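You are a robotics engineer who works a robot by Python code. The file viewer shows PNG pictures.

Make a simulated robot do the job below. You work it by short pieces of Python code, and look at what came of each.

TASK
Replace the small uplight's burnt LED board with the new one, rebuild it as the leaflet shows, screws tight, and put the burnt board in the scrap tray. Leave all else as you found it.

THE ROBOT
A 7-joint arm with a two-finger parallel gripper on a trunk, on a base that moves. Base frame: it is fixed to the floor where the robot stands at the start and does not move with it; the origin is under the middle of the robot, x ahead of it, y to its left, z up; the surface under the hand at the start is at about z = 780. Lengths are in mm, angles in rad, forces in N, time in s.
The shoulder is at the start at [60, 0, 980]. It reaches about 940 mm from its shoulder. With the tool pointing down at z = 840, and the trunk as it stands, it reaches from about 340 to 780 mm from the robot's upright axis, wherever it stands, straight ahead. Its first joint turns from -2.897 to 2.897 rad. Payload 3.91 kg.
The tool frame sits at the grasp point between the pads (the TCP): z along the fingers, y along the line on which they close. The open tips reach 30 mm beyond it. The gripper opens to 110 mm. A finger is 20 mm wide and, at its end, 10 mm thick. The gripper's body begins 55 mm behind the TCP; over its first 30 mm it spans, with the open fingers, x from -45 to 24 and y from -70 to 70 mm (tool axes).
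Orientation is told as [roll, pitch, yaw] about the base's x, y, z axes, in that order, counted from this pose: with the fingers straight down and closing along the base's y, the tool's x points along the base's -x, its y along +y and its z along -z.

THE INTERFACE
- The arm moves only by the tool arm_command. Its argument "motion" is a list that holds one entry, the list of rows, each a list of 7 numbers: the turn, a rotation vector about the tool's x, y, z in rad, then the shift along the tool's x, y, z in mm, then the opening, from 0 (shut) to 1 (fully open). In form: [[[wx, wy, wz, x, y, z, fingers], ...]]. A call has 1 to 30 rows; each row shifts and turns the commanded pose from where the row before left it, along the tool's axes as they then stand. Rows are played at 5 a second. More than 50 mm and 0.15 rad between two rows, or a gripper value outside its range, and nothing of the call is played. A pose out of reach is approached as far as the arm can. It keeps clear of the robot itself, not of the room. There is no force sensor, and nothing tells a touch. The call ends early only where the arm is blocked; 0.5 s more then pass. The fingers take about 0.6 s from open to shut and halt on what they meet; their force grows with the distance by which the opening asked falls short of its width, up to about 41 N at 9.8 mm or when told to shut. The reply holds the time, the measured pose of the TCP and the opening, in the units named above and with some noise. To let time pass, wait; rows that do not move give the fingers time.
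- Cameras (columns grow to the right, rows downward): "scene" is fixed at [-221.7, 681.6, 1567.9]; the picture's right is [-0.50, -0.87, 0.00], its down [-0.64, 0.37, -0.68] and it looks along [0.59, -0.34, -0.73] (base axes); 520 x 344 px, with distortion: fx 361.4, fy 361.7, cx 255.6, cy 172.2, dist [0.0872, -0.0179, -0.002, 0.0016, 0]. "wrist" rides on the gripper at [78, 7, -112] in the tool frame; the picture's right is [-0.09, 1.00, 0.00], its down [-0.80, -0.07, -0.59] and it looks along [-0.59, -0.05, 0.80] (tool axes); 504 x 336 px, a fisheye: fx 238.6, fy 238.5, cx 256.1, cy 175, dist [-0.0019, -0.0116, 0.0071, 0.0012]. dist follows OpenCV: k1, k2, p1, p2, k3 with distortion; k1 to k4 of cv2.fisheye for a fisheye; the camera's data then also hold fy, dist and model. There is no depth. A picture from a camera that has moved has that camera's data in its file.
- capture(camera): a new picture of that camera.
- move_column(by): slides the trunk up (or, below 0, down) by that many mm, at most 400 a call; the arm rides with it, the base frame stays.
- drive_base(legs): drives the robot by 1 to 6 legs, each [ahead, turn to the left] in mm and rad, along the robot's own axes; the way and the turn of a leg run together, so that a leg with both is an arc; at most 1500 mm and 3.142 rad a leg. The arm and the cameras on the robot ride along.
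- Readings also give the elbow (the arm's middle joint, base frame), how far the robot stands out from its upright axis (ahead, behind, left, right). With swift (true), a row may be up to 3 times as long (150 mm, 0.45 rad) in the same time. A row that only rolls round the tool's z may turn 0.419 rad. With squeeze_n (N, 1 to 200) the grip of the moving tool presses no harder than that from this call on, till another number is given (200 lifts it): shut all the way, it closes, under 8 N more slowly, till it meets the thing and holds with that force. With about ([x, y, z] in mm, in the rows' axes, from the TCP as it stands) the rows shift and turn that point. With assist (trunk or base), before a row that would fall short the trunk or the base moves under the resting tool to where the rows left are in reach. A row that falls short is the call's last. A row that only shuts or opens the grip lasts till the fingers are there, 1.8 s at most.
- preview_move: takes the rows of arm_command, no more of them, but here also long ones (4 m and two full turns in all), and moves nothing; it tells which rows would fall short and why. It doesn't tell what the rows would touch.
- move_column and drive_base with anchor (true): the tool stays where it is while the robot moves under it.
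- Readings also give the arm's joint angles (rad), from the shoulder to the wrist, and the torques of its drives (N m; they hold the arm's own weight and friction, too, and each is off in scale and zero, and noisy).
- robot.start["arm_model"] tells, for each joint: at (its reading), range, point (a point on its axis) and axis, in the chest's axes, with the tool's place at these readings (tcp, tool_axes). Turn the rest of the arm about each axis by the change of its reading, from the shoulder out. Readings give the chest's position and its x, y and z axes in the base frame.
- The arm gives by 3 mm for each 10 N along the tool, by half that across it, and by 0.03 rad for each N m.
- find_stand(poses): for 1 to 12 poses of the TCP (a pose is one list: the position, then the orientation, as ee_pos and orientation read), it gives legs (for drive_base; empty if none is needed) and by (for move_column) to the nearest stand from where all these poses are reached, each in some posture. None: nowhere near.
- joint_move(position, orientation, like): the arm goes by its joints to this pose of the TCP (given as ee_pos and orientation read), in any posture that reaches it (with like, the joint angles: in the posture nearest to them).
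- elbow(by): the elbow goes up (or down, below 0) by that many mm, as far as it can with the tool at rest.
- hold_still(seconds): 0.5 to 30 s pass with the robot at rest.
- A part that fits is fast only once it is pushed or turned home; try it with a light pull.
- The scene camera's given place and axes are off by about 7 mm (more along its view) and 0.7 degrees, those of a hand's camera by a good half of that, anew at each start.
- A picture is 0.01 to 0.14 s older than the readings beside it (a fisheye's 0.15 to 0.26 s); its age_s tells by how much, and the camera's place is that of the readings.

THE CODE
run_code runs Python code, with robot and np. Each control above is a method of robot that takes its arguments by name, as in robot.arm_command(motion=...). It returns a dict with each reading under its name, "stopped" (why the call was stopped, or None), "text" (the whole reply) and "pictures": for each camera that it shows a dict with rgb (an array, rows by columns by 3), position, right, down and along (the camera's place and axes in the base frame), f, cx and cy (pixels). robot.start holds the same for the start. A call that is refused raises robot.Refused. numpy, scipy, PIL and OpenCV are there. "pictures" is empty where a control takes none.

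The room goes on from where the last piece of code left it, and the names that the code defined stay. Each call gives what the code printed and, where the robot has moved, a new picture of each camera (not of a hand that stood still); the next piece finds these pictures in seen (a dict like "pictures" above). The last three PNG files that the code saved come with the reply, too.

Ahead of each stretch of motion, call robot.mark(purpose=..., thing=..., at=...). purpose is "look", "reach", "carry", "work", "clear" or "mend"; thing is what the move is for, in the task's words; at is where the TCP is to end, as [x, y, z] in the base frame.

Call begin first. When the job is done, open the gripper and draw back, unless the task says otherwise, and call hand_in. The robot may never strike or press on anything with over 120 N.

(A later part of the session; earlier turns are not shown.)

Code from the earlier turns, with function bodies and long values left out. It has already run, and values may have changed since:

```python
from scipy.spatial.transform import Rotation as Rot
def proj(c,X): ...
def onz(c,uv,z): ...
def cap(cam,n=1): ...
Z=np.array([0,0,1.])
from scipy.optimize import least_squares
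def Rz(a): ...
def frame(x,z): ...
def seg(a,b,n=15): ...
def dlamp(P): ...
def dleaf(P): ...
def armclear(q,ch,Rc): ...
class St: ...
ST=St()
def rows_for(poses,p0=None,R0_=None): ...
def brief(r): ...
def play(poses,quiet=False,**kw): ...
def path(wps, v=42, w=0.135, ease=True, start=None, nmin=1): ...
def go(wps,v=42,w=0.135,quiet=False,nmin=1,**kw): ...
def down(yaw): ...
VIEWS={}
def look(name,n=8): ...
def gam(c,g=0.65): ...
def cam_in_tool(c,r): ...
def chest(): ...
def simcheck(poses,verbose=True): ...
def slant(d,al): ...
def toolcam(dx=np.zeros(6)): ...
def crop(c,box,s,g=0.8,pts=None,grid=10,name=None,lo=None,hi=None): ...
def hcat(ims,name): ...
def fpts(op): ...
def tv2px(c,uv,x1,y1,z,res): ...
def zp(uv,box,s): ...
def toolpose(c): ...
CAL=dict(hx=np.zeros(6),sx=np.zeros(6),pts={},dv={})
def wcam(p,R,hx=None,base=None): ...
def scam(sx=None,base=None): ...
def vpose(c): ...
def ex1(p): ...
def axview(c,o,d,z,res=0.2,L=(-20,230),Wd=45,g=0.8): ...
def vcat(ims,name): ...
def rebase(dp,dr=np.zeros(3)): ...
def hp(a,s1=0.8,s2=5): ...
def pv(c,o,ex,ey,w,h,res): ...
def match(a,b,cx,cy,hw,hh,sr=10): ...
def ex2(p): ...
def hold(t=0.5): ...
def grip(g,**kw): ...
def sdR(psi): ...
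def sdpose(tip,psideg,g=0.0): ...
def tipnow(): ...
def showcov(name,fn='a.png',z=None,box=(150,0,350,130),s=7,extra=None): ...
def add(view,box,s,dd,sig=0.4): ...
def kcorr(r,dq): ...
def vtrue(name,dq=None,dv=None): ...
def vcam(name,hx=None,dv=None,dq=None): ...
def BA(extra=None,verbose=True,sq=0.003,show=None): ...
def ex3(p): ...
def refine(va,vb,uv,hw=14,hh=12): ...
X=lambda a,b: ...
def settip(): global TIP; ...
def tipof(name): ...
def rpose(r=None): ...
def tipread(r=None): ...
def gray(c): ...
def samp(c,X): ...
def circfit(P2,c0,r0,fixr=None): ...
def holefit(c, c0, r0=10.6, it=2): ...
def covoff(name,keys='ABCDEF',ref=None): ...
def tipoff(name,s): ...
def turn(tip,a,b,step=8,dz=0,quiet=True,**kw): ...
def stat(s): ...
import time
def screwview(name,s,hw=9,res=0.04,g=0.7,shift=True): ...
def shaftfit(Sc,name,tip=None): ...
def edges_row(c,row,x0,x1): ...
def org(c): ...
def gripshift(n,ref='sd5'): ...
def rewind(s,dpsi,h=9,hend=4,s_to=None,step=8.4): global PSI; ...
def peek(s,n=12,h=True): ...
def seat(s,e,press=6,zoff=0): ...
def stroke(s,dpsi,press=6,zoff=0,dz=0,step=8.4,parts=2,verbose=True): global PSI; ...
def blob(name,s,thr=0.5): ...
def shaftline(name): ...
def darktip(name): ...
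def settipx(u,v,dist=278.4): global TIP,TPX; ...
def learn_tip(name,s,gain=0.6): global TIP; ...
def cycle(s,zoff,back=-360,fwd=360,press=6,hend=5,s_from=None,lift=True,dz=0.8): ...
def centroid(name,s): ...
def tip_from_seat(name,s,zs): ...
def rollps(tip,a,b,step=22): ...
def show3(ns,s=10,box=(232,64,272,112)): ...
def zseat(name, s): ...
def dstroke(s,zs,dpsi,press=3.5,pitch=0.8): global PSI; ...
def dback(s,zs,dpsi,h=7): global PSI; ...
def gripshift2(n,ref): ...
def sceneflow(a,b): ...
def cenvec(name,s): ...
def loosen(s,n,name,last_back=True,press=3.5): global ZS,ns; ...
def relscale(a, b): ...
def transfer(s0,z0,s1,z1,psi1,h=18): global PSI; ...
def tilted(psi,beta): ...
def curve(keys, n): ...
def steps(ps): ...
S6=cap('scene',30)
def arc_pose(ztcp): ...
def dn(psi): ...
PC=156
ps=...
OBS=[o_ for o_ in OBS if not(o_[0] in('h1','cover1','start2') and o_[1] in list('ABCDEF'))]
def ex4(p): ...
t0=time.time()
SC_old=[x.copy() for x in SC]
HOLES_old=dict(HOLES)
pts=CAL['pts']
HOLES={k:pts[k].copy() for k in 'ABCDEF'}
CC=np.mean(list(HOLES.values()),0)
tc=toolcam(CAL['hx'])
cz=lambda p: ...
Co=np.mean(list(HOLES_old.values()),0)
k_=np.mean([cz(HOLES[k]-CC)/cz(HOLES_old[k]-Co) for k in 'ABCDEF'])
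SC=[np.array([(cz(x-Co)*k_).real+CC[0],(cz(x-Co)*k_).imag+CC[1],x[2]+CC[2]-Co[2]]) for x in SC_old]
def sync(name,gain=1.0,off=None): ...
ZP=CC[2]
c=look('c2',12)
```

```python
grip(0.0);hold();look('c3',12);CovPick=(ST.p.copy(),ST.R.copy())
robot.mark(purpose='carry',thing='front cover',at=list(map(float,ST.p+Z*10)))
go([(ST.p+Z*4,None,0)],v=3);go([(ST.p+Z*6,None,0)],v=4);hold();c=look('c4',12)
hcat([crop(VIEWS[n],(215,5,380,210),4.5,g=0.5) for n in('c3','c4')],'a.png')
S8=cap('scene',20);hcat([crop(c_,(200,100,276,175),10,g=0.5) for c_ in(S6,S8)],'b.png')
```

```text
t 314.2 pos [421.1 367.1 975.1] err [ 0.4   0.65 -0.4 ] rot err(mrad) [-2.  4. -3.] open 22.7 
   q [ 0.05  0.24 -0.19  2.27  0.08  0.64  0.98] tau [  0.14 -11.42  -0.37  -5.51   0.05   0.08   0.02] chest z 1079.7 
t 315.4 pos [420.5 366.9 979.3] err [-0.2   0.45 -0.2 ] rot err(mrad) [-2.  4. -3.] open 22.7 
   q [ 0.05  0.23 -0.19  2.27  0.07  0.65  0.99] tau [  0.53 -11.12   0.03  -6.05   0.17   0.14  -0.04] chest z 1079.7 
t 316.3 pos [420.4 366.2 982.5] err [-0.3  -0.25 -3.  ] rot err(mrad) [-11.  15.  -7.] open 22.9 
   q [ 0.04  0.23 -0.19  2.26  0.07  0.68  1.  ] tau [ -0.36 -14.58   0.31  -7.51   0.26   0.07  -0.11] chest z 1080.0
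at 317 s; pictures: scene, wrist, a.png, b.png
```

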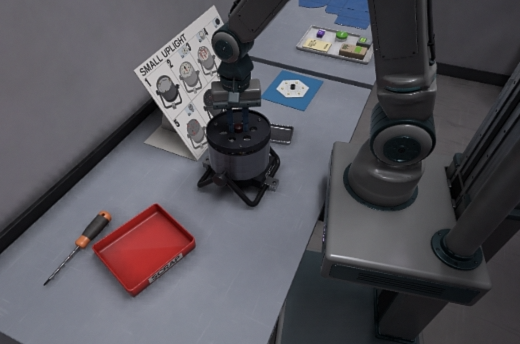

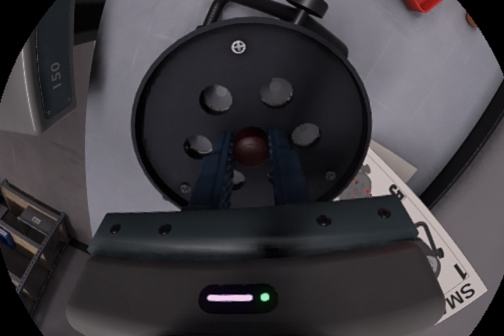

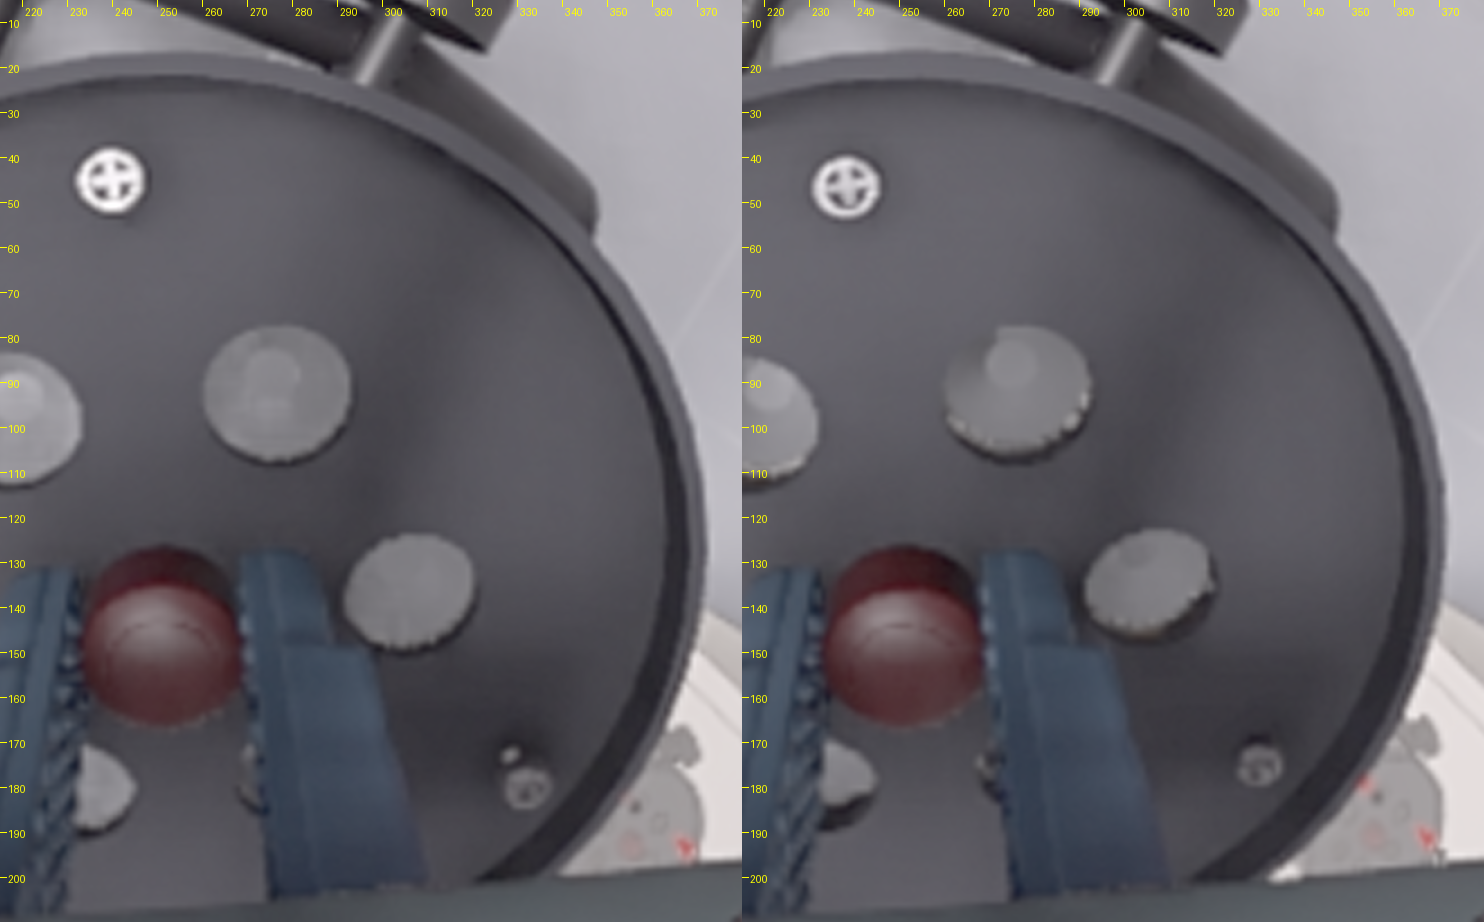

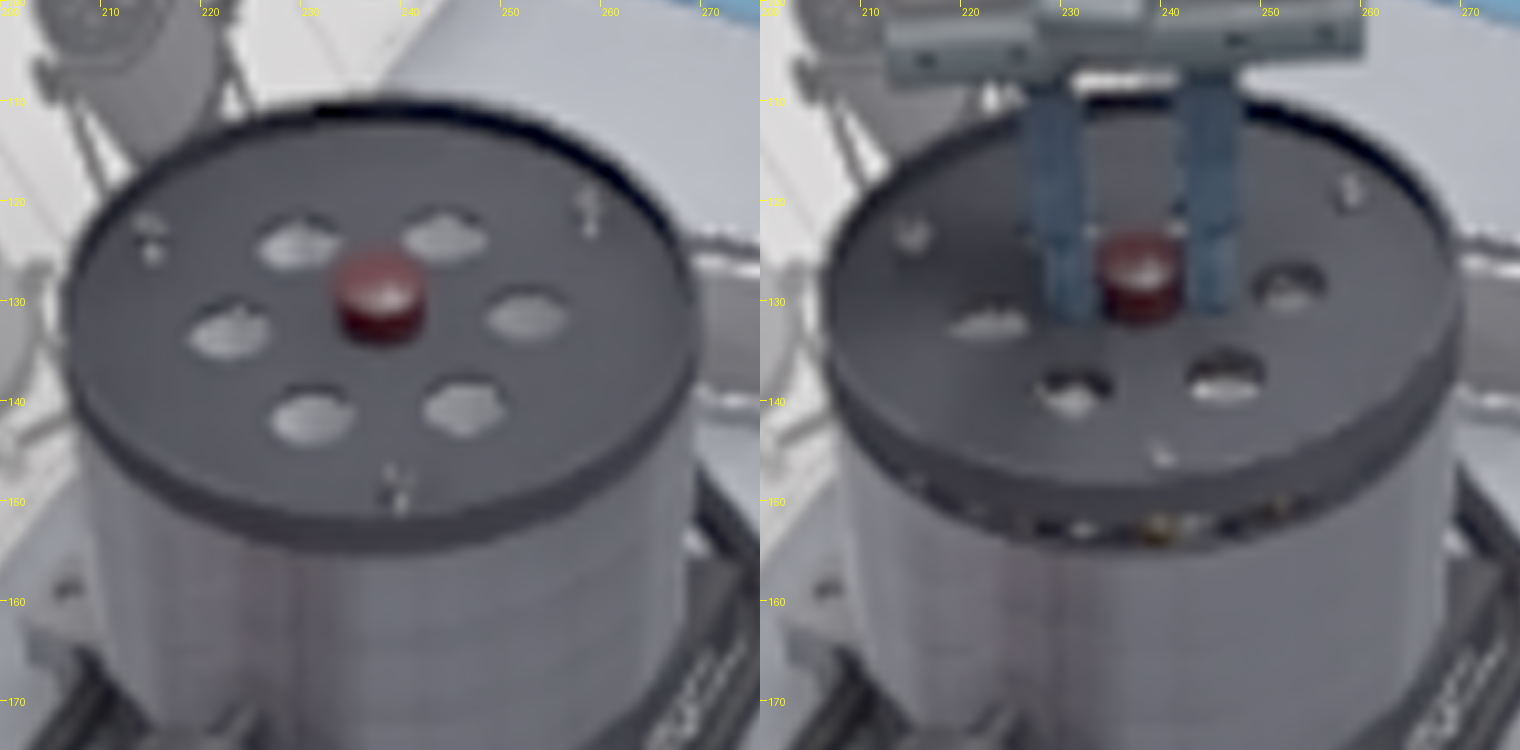

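```python
robot.mark(purpose='mend',thing='front cover',at=list(map(float,CovPick[0])))
go([(CovPick[0]+Z*0.3,None,0)],v=3)
play([(ST.p,ST.R,0.36)],quiet=True)
go([(ST.p+Z*28,None,0.30)],v=15);hold();c=look('c5',16);print(covoff('c5'))
def ringfit(names,r0,z0,sign,sel=None,dr=3):
    # radius and height of a circle about the lamp's axis from edges in several views
    th=np.radians(np.arange(0,360,5));E=np.c_[np.cos(th),np.sin(th),0*th];rr=np.arange(r0-dr,r0+dr,0.1);A=[];B=[]
    for n in names:
        c=vcam(n);c0=np.r_[CC[:2]+covoff(n)[0],z0];I=samp(c,c0+E[:,None]*rr[None,:,None]);G_=np.gradient(I,axis=1)*sign;ok=~np.isnan(G_).any(1);G_=np.nan_to_num(G_)
        rad=rr[G_.argmax(1)];P3=c0+E*rad[:,None];v=P3-c['position'];v/=-v[:,2:3];k=(v[:,:2]*E[:,:2]).sum(1);px=proj(c,P3)
        ok&=(G_.max(1)>1.0)&(px[:,1]<190)&~((px[:,1]>105)&(np.abs(px[:,0]-252)<75))&(sel(k) if sel else True)
        A+=list(k[ok]);B+=list(rad[ok])
    A=np.array(A);B=np.array(B);r_=least_squares(lambda x:x[0]+x[1]*A-B,[r0,0],loss='cauchy',f_scale=0.2);return r_.x[0],z0+r_.x[1],len(A),np.median(np.abs(r_.fun))
names=['c1','c2','c5','h31','h33','h38','h4','h14']
print('outer top edge (far side)',ringfit(names,81,948,1,lambda k:k>0.02))
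print('inner top edge (far side)',ringfit(names,78,948,1,lambda k:k>0.2,dr=1.6))
print('inner foot (far side)',ringfit(names,77.5,942,-1,lambda k:k>0.2))
crop(c,(130,0,390,210),6,g=0.55,name='a.png',pts=proj(vcam('c5'),[x+Z*4 for x in SC]))
```

```text
t 318.2 pos [419.7 367.3 977.8] err [-1.    0.85  2.  ] rot err(mrad) [ 1. -1. -3.] open 22.9 
   q [ 0.04  0.23 -0.19  2.28  0.08  0.63  0.99] tau [  0.4  -10.65   0.19  -4.81   0.15  -0.05  -0.03] chest z 1080.7 
t 320.1 pos [ 418.8  368.1 1005.1] err [-1.9   1.65  1.3 ] rot err(mrad) [ 1. -4. -3.] open 33.4 
   q [ 0.03  0.18 -0.2   2.25  0.05  0.72  1.01] tau [  0.43 -11.06  -0.44  -5.83   0.     0.01  -0.02] chest z 1080.6 
(array([-0.84,  0.12]), 4)
outer top edge (far side) (np.float64(81.94256689739457), np.float64(951.2871679912927), 311, np.float64(0.4533224188007807))
inner top edge (far side) (np.float64(79.49396427139429), np.float64(948.0124808756794), 89, np.float64(0.0017578165616072283))
inner foot (far side) (np.float64(79.02501947090809), np.float64(943.3037273079836), 197, np.float64(0.2352101866772216))
at 321 s; pictures: scene, wrist, a.png
```

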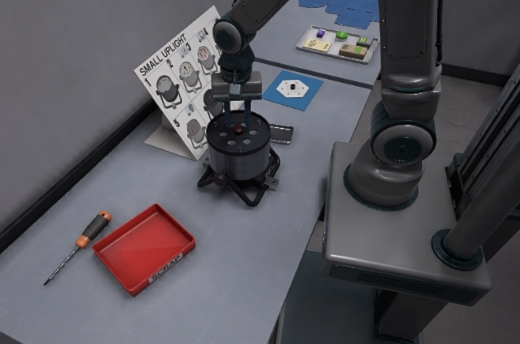

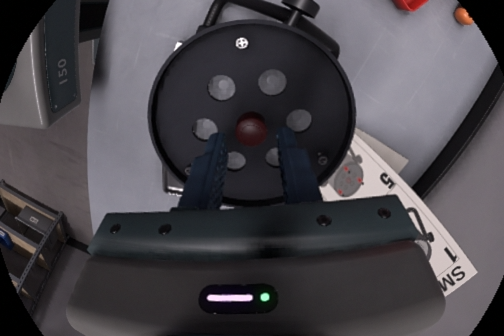

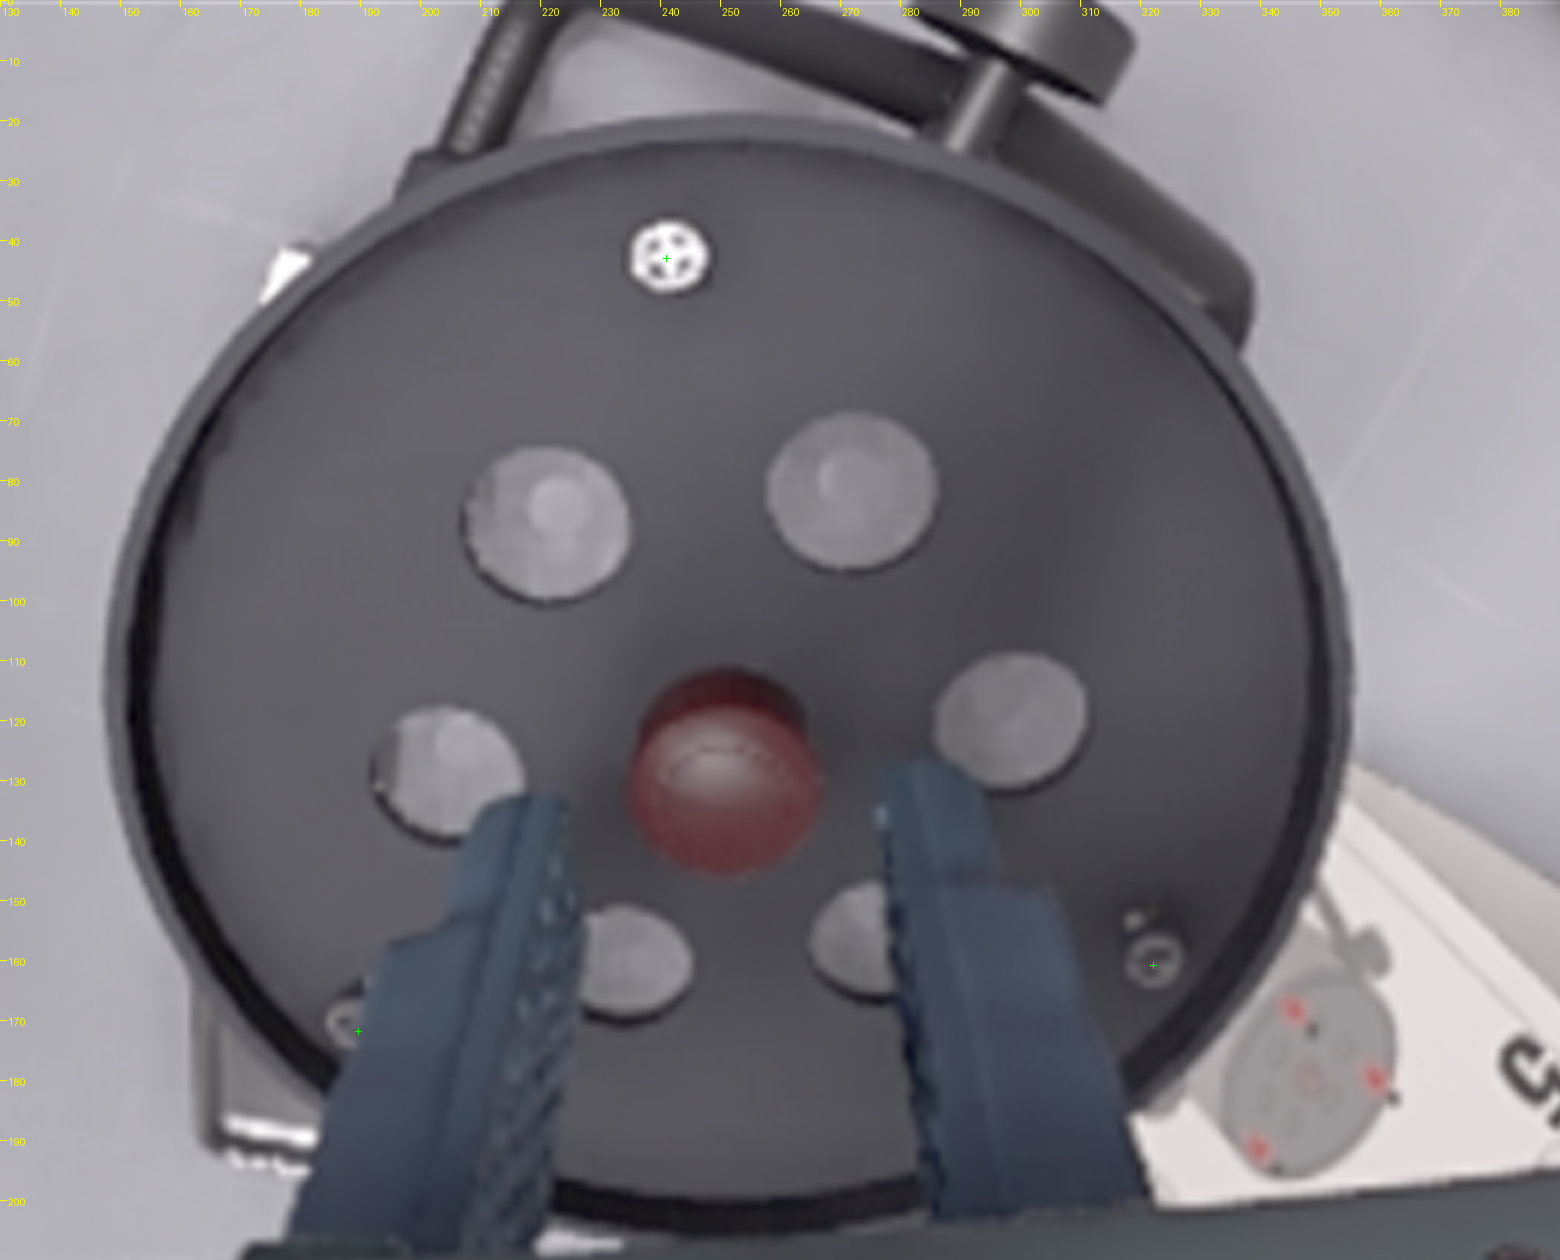

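```python
sync('c5',off=covoff('c5')[0])
def fpose(s,psi,ztip,g,offx=-6.5):
    R=dn(psi);return (np.r_[s[:2],ztip]-R@np.array([offx,0,30.]),R,g)
s=SC[2];GO=13.5/110.2
ps=path([fpose(s,186,ZP+22,GO)],v=25)
robot.mark(purpose='mend',thing='third screw',at=list(map(float,fpose(s,186,ZP+3,GO)[0])))
ps=[(p,R,GO) for p,R,g in ps]
play(ps);hold();c=look('f1',16);print(covoff('f1'),vtrue('f1')[0]-ST.p)
crop(c,(190,80,320,200),10,g=0.5,name='a.png',pts=np.vstack([proj(vcam('f1'),[s+Z*4]+list(HOLES.values())),proj(tc,fpts(ST.r['opening']))]))
```

```text
t 322.0 pos [465.9 403.  993.6] err [-1.57 -1.11 -0.4 ] rot err(mrad) [-3.  4.  6.] open 13.2 
   q [ 0.13  0.32 -0.1   2.07  0.05  0.76  0.49] tau [  0.73 -13.21  -0.08  -6.28   0.     0.08  -0.01] chest z 1080.6 
(array([ 0.15, -0.01]), 6) [-0.77 -0.85 -0.68]
at 322 s; pictures: scene, wrist, a.png
```

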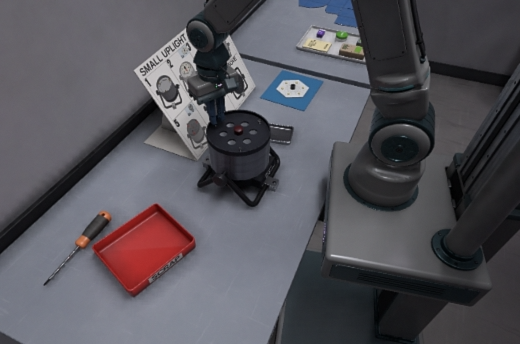

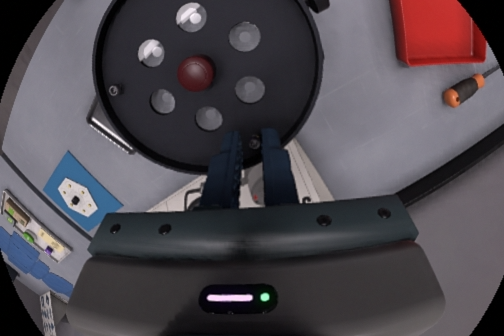

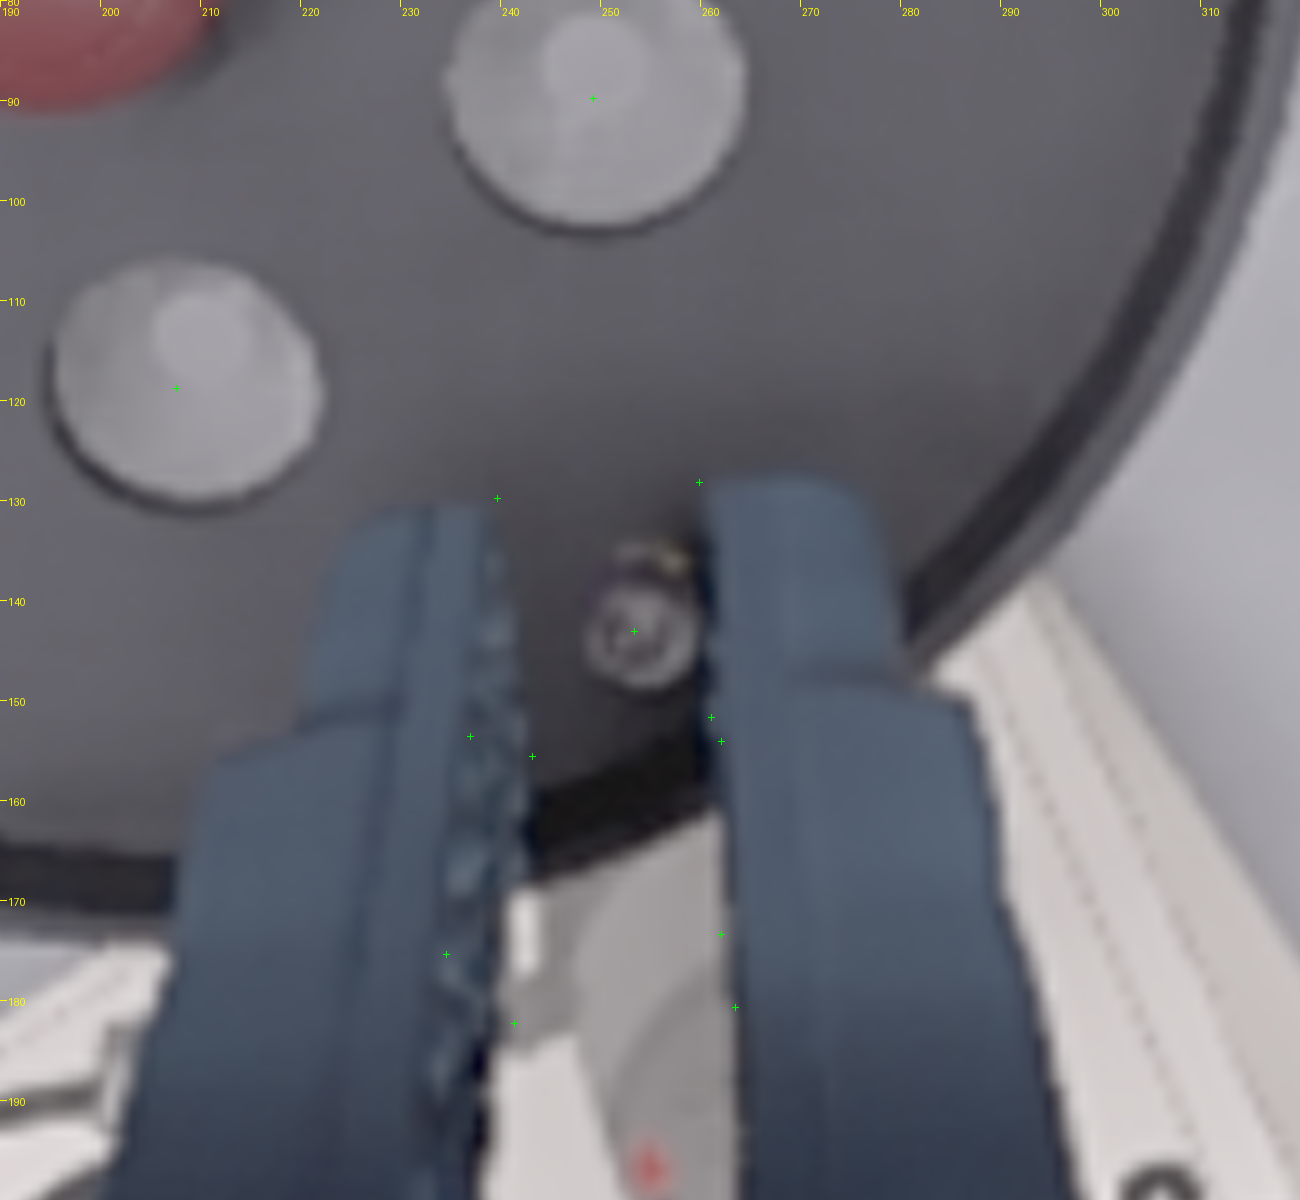

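```python
sync('f1',off=covoff('f1')[0]);s=SC[2]+np.array([0.35,0.3,0]);ZF=ZP+3.3
go([fpose(s,186,ZF,GO)],v=8);hold();look('f2');print(covoff('f2'),vtrue('f2')[0]-ST.p)
crop(VIEWS['f2'],(210,110,300,200),12,g=0.5,name='a.png',pts=proj(vcam('f2'),[s+Z*4]))
```

```text
t 323.7 pos [467.4 403.9 976.3] err [-0.42 -0.51  1.  ] rot err(mrad) [-1.  4.  4.] open 13.2 
   q [ 0.13  0.36 -0.1   2.08  0.06  0.71  0.48] tau [  0.12 -13.9   -0.37  -5.98   0.1   -0.01  -0.01] chest z 1080.6 
(array([-0.67, -0.8 ]), 5) [-0.5  -0.85  0.63]
at 324 s; pictures: scene, wrist, a.png
```

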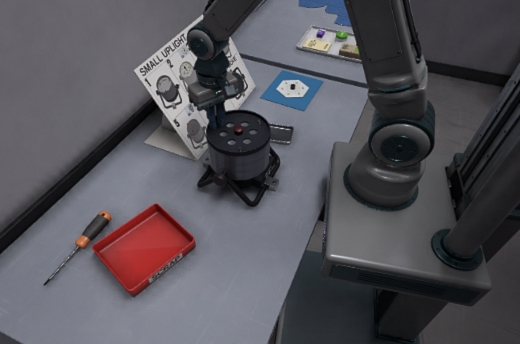

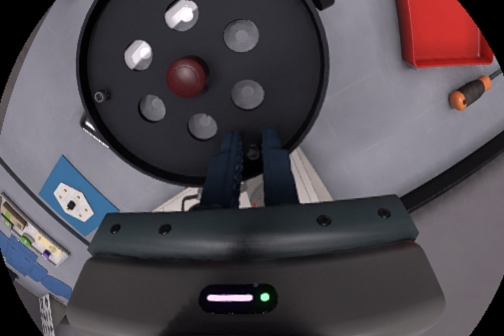

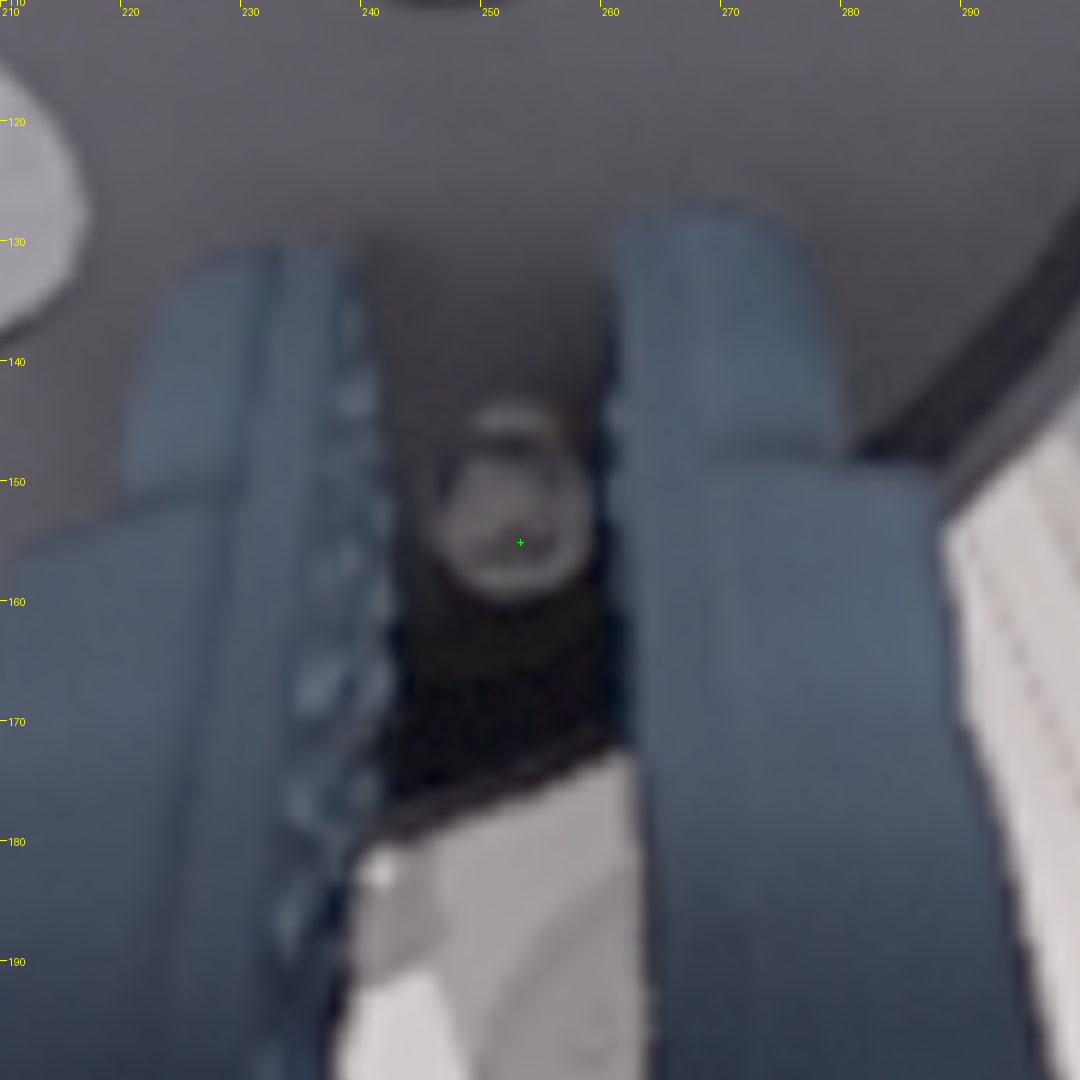

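```python
c=vcam('f2');sm=onz(c,[252.8,153.4],ZP+9);p,R=vtrue('f2');print('head in tool',R.T@(sm-p))
rebase(s*[1,1,0]+(p-sm)*[1,1,0]+Z*p[2]-ST.p)
def fturn(a,b,g,z=None,n=8):
    w=np.ones(n);w[0]=w[-1]=0.8;return [fpose(s,a+(b-a)*x,ZF if z is None else z,g) for x in np.cumsum(w)/w.sum()]
robot.mark(purpose='mend',thing='third screw',at=list(map(float,fpose(s,246,ZF,0)[0])))
play([fpose(s,186,ZF,GO),fpose(s,186,ZF,0)],squeeze_n=20)
play(fturn(186,246,0))
play([fpose(s,246,ZF+1.5,0),fpose(s,246,ZF+3,0)]);hold();brief(ST.r);look('f3');print(covoff('f3'),vtrue('f3')[0]-ST.p)
crop(VIEWS['f3'],(210,110,300,200),12,g=0.5,name='a.png',pts=proj(vcam('f3'),[s+Z*4]))
```

```text
head in tool [-5.72  0.52 24.92]
t 324.8 pos [467.5 403.9 976.2] err [-0.32 -0.51  0.9 ] rot err(mrad) [-0.  1. -3.] open 7.9 
   q [ 0.13  0.36 -0.1   2.08  0.06  0.71  0.49] tau [ -1.02 -13.99   0.6   -5.39   0.24   0.27   0.04] chest z 1080.6 
t 326.8 pos [470.9 399.7 977.1] err [-0.74  0.55  1.8 ] rot err(mrad) [ 1.  1. -2.] open 7.9 
   q [ 0.33  0.36  0.12  2.08 -0.06  0.71 -0.46] tau [ -0.26 -12.42   1.38  -5.72   0.29   0.12  -0.03] chest z 1080.6 
t 327.5 pos [470.9 399.8 977.1] err [-0.74  0.65 -1.2 ] rot err(mrad) [-3.  3.  0.] open 7.9 
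   q [ 0.33  0.36  0.12  2.08 -0.06  0.71 -0.46] tau [ -0.09 -17.63   0.88  -8.17   0.28   0.15   0.02] chest z 1080.4 
t 328.0 pos [470.9 399.8 977.2] err [-0.74  0.65 -1.1 ] rot err(mrad) [-1.  3. -2.] open 7.9 
   q [ 0.33  0.36  0.12  2.08 -0.06  0.71 -0.46] tau [  0.12 -17.59   0.53  -8.73   0.17  -0.12   0.02] chest z 1080.5 
(array([-0.89,  0.5 ]), 5) [-0.37  0.09 -1.42]
at 328 s; pictures: scene, wrist, a.png
```

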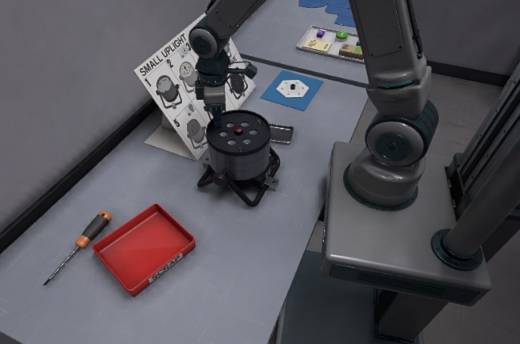

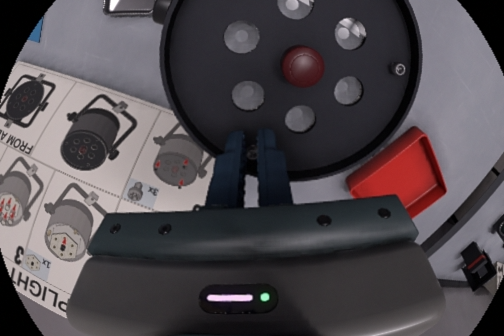

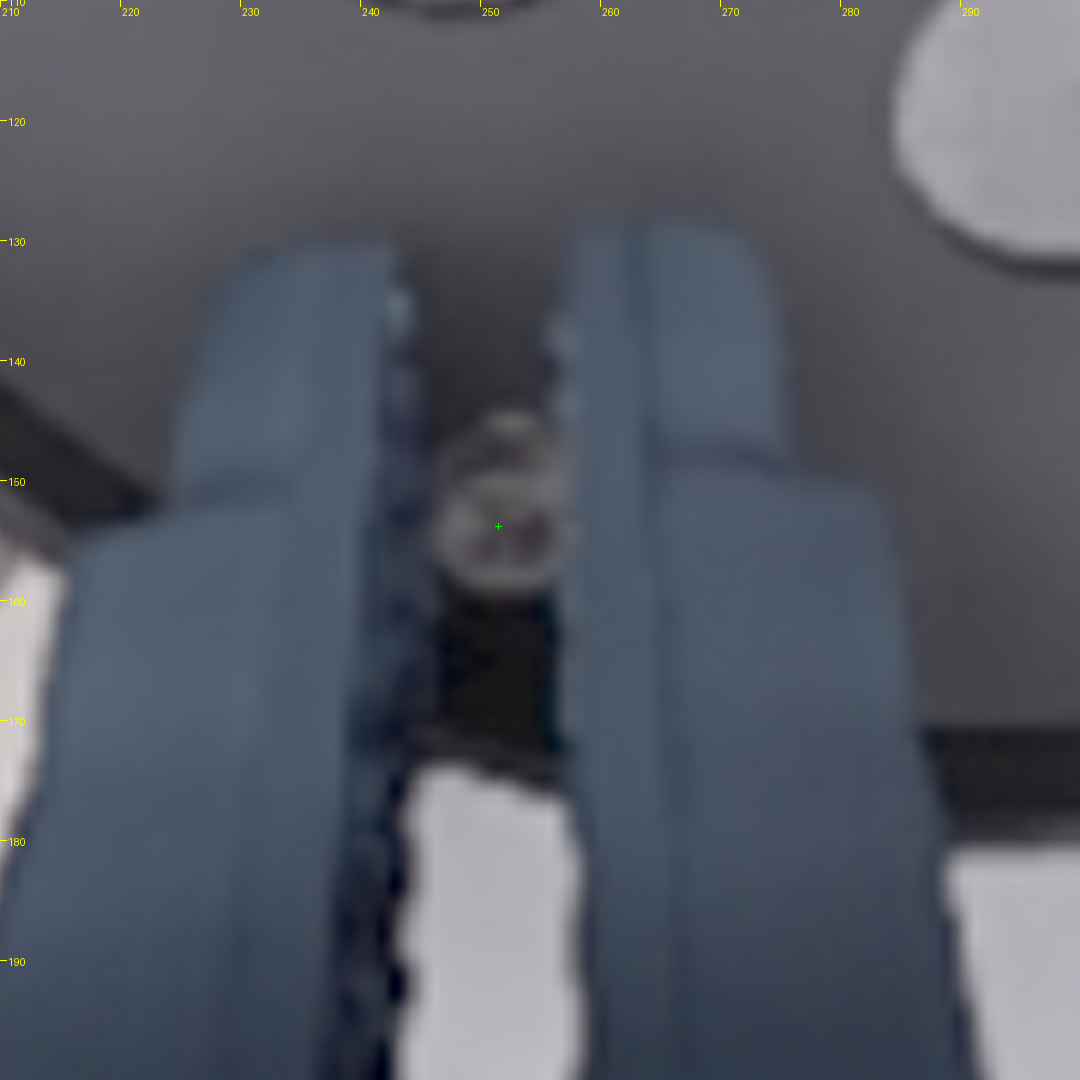

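```python
def twist():
    play([fpose(s,246,ZF+1.3,0),fpose(s,246,ZF+0.6,GO)],quiet=True)
    play(fturn(246,186,GO,z=ZF)+[fpose(s,186,ZF,0)],quiet=True);z0=ST.r['ee_pos'][2];t0=ST.r['joint torques'][1];o0=ST.r['opening']
    ps=fturn(186,246,0);ps=[(p+Z*3.0*min(1,(i+1)/6),R,g) for i,(p,R,g) in enumerate(ps)]
    play(ps,quiet=True);r=ST.r;print('rise %.1f'%(r['ee_pos'][2]-z0),'z',r['ee_pos'][2],'tau2',t0,r['joint torques'][1],'tau7',r['joint torques'][6],'open',o0,r['opening'])
    return r['ee_pos'][2]-z0>2.0 and r['joint torques'][1]>-15.5
for i in range(2):
    if twist(): break
hold();brief(ST.r);look('f4')
hcat([crop(VIEWS[n],(225,120,285,190),12,g=0.5) for n in('f3','f4')],'a.png')
```

```text
rise 1.9 z 978.2 tau2 -14.19 -14.38 tau7 0.05 open 7.8 7.8
rise 3.0 z 978.8 tau2 -13.76 -13.47 tau7 0.02 open 8.0 7.9
t 339.4 pos [472.9 400.5 978.8] err [1.26 1.35 0.5 ] rot err(mrad) [4. 2. 4.] open 7.9 
   q [ 0.32  0.35  0.1   2.08 -0.05  0.71 -0.48] tau [  0.1  -14.07   0.05  -6.12   0.06   0.03   0.05] chest z 1080.6
at 339 s; pictures: scene, wrist, a.png
```

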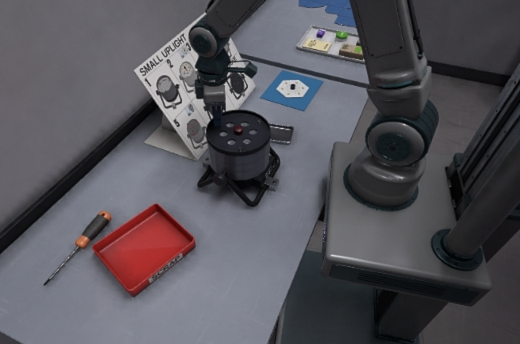

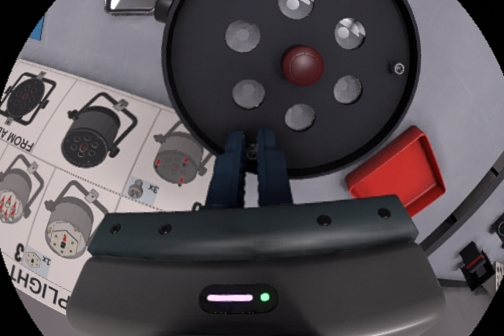

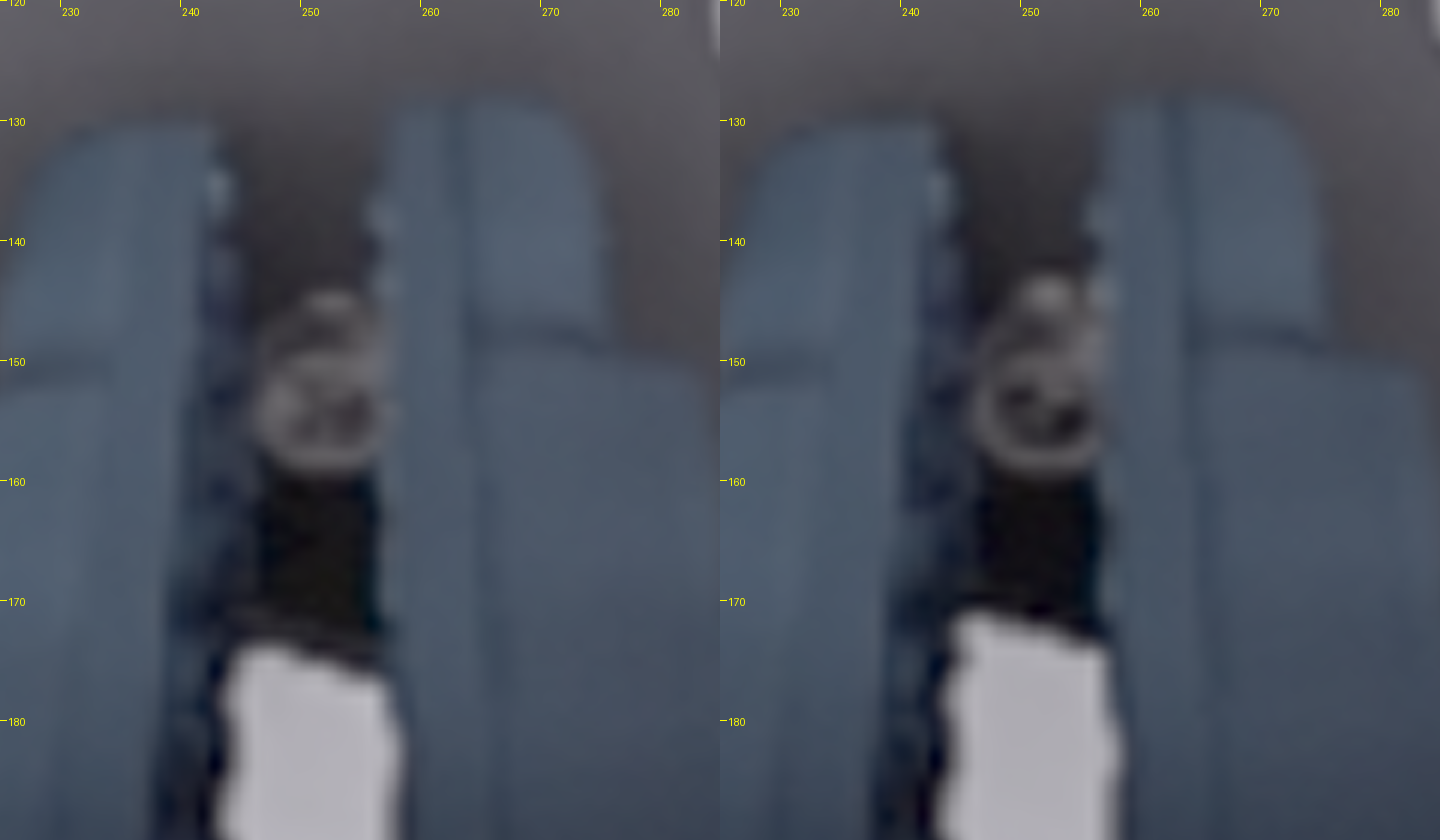

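```python
def rel(n): p,R=vtrue(n);return p+R@np.array([-6,0,30.])-np.r_[covoff(n)[0],0]
print(rel('f3'),rel('f4'),covoff('f4'))
dlt=(rel('f3')-rel('f4'))*[1,1,0]
p0=ST.p.copy()
play([(p0+dlt*0.8-Z*1.2,ST.R,0),(p0+dlt*0.8-Z*2.6,ST.R,0)]);hold();look('f5');print(rel('f5'))
hcat([crop(VIEWS[n],(225,120,285,190),12,g=0.5) for n in('f4','f5')],'a.png')
```

```text
[474.54 404.18 946.87] [474.8  404.58 948.97] (array([-0.26,  1.07]), 5)
t 340.0 pos [473.1 399.4 977.4] err [1.66 0.57 1.7 ] rot err(mrad) [0. 1. 2.] open 7.9 
   q [ 0.32  0.35  0.1   2.08 -0.05  0.71 -0.48] tau [ -0.14 -13.88   0.07  -6.23   0.03   0.     0.05] chest z 1080.6 
[474.61 404.68 946.81]
at 341 s; pictures: scene, wrist, a.png
```

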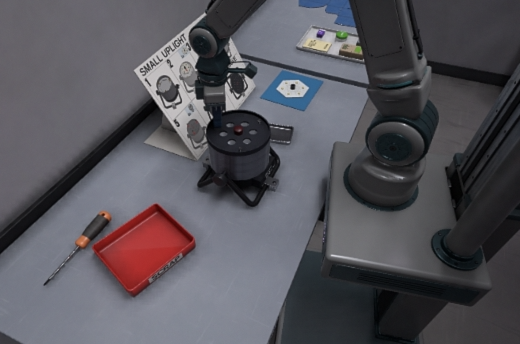

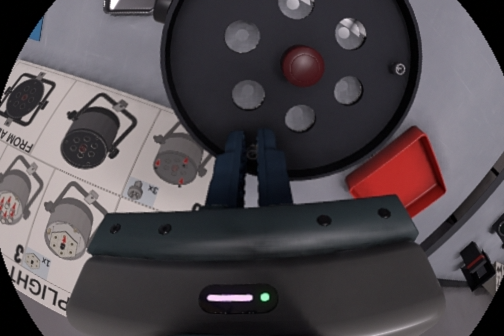

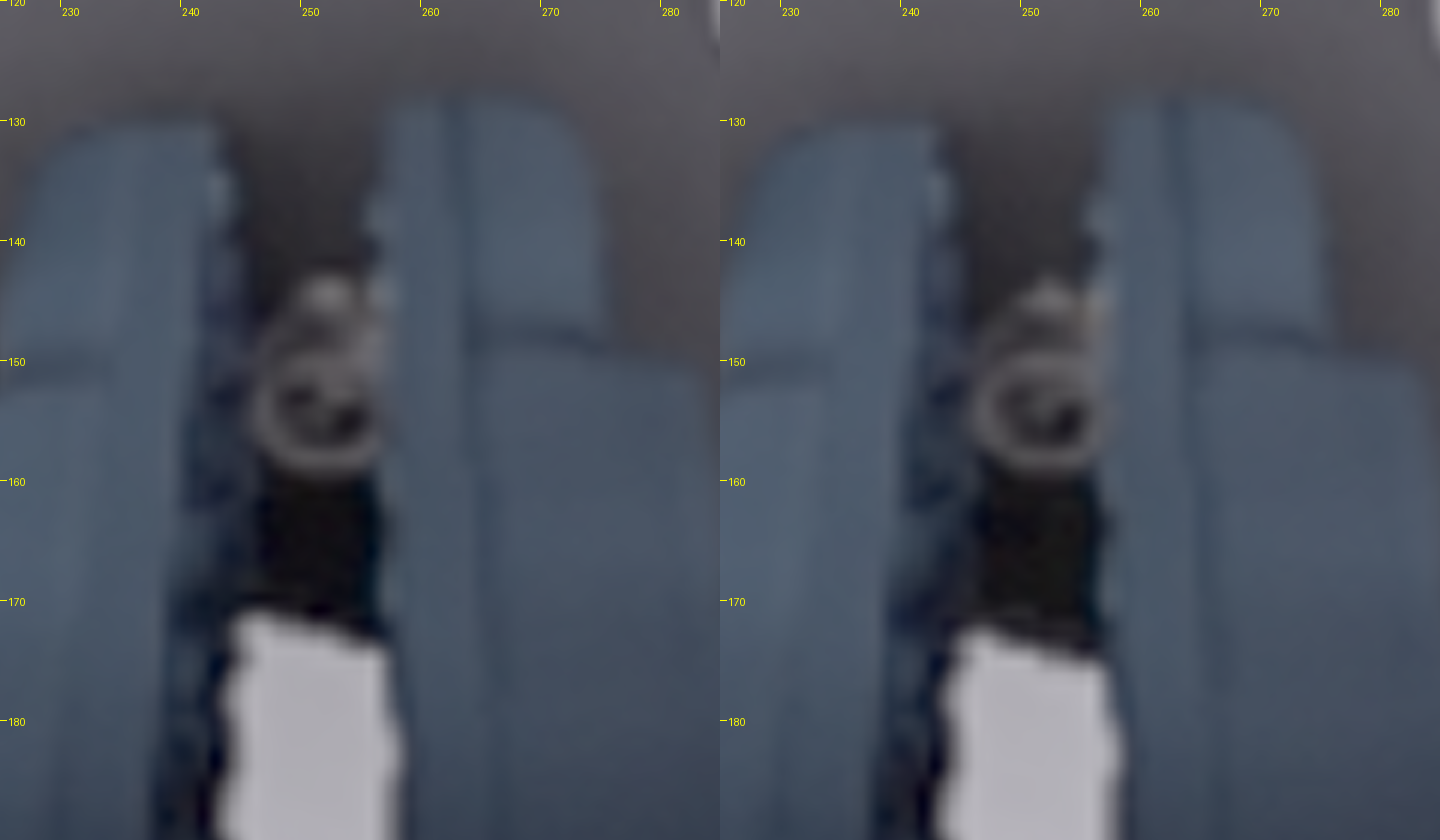

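```python
sync('f5',off=covoff('f5')[0])
robot.mark(purpose='reach',thing='front cover',at=list(map(float,CovPick[0])))
play([(ST.p,ST.R,GO)],quiet=True,squeeze_n=200)
p0=ST.p.copy()
ps=path([(p0+Z*16,ST.R,GO),(np.r_[(p0[:2]*0.6+CC[:2]*0.4),ZP+58],dn(215),0.3),(np.r_[CC[:2],ZP+54],dn(168),0.38),(np.r_[CC[:2],ZP+33.5],dn(PC),0.38)],v=14)
play(ps);hold();look('c6',12);print(covoff('c6'),vtrue('c6')[0]-ST.p)
crop(VIEWS['c6'],(130,0,390,210),5,g=0.55,name='a.png',pts=proj(vcam('c6'),[x+Z*4 for x in SC]+[CC+Z*15]))
```

```text
t 344.3 pos [419.4 367.7 976.5] err [-1.3   1.25  1.  ] rot err(mrad) [-1. -1. -0.] open 41.8 
   q [ 0.06  0.24 -0.17  2.27  0.06  0.63  1.  ] tau [  0.12 -11.59  -0.47  -5.35   0.07  -0.01  -0.07] chest z 1080.6 
(array([ 1.52, -0.83]), 4) [-0.92  1.3   0.48]
at 345 s; pictures: scene, wrist, a.png
```

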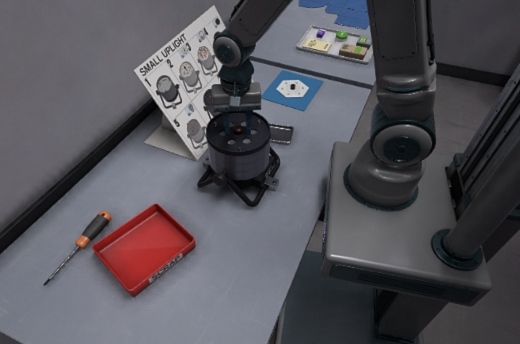

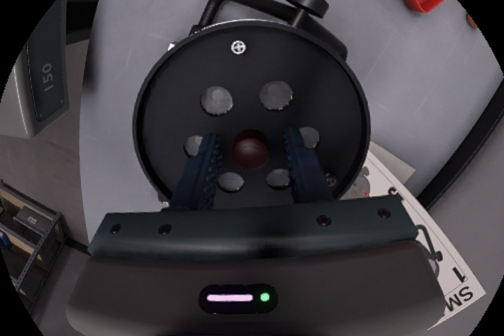

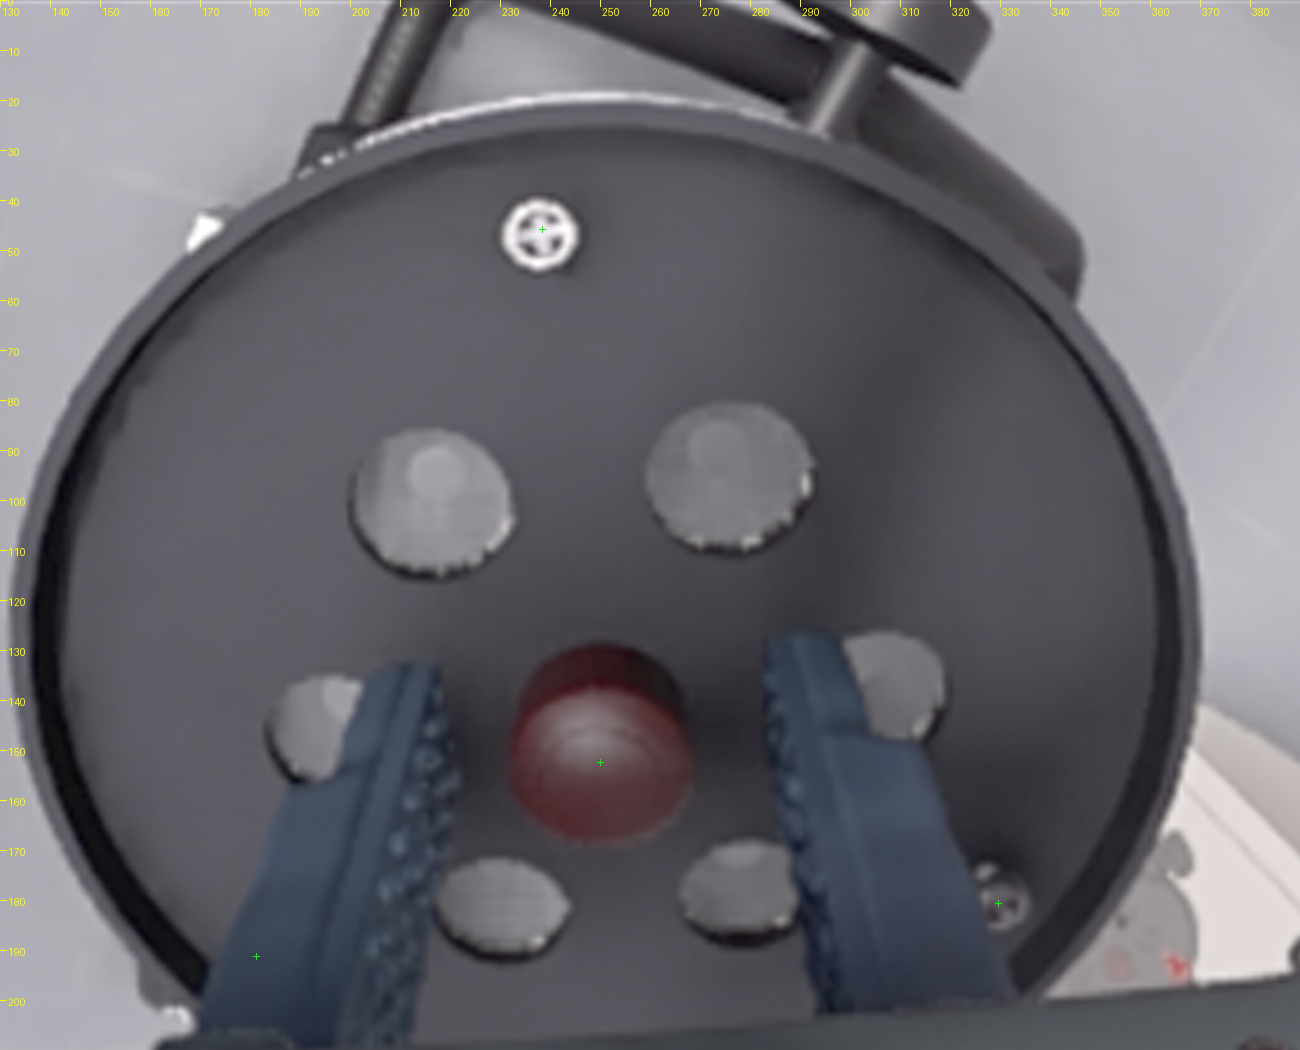

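```python
sync('c6',off=covoff('c6')[0])
play([(np.r_[CC[:2],ZP+33.2],dn(PC),0.38),(np.r_[CC[:2],ZP+33.2],dn(PC),0)]);hold();look('c7',12)
robot.mark(purpose='carry',thing='front cover',at=list(map(float,ST.p+Z*12)))
go([(ST.p+Z*11,None,0)],v=3);hold();brief(ST.r);look('c8',12)
hcat([crop(VIEWS[n],(170,5,350,210),4.3,g=0.5) for n in('c7','c8')],'a.png')
S8=cap('scene',20);hcat([crop(c_,(200,95,276,170),10,g=0.5) for c_ in(S6,S8)],'b.png')
```

```text
t 345.7 pos [421.5 365.5 974.9] err [ 0.8  -0.95 -0.3 ] rot err(mrad) [ 3.  4. -7.] open 22.9 
   q [ 0.07  0.24 -0.17  2.27  0.07  0.63  0.99] tau [ -0.01 -11.69  -0.37  -5.71  -0.12  -0.22   0.06] chest z 1080.6 
t 347.6 pos [422.7 366.9 985.6] err [ 2.    0.45 -0.6 ] rot err(mrad) [-1.  3. -5.] open 22.9 
   q [ 0.07  0.22 -0.17  2.26  0.06  0.66  1.  ] tau [ -0.04 -11.19  -0.49  -6.16   0.04   0.11   0.05] chest z 1080.7 
t 348.1 pos [422.5 366.8 985.4] err [ 1.8   0.35 -0.8 ] rot err(mrad) [-1.  3. -5.] open 22.9 
   q [ 0.07  0.22 -0.17  2.26  0.06  0.66  1.  ] tau [ -0.01 -11.31  -0.65  -5.68   0.06   0.07   0.02] chest z 1080.6
at 348 s; pictures: scene, wrist, a.png, b.png
```

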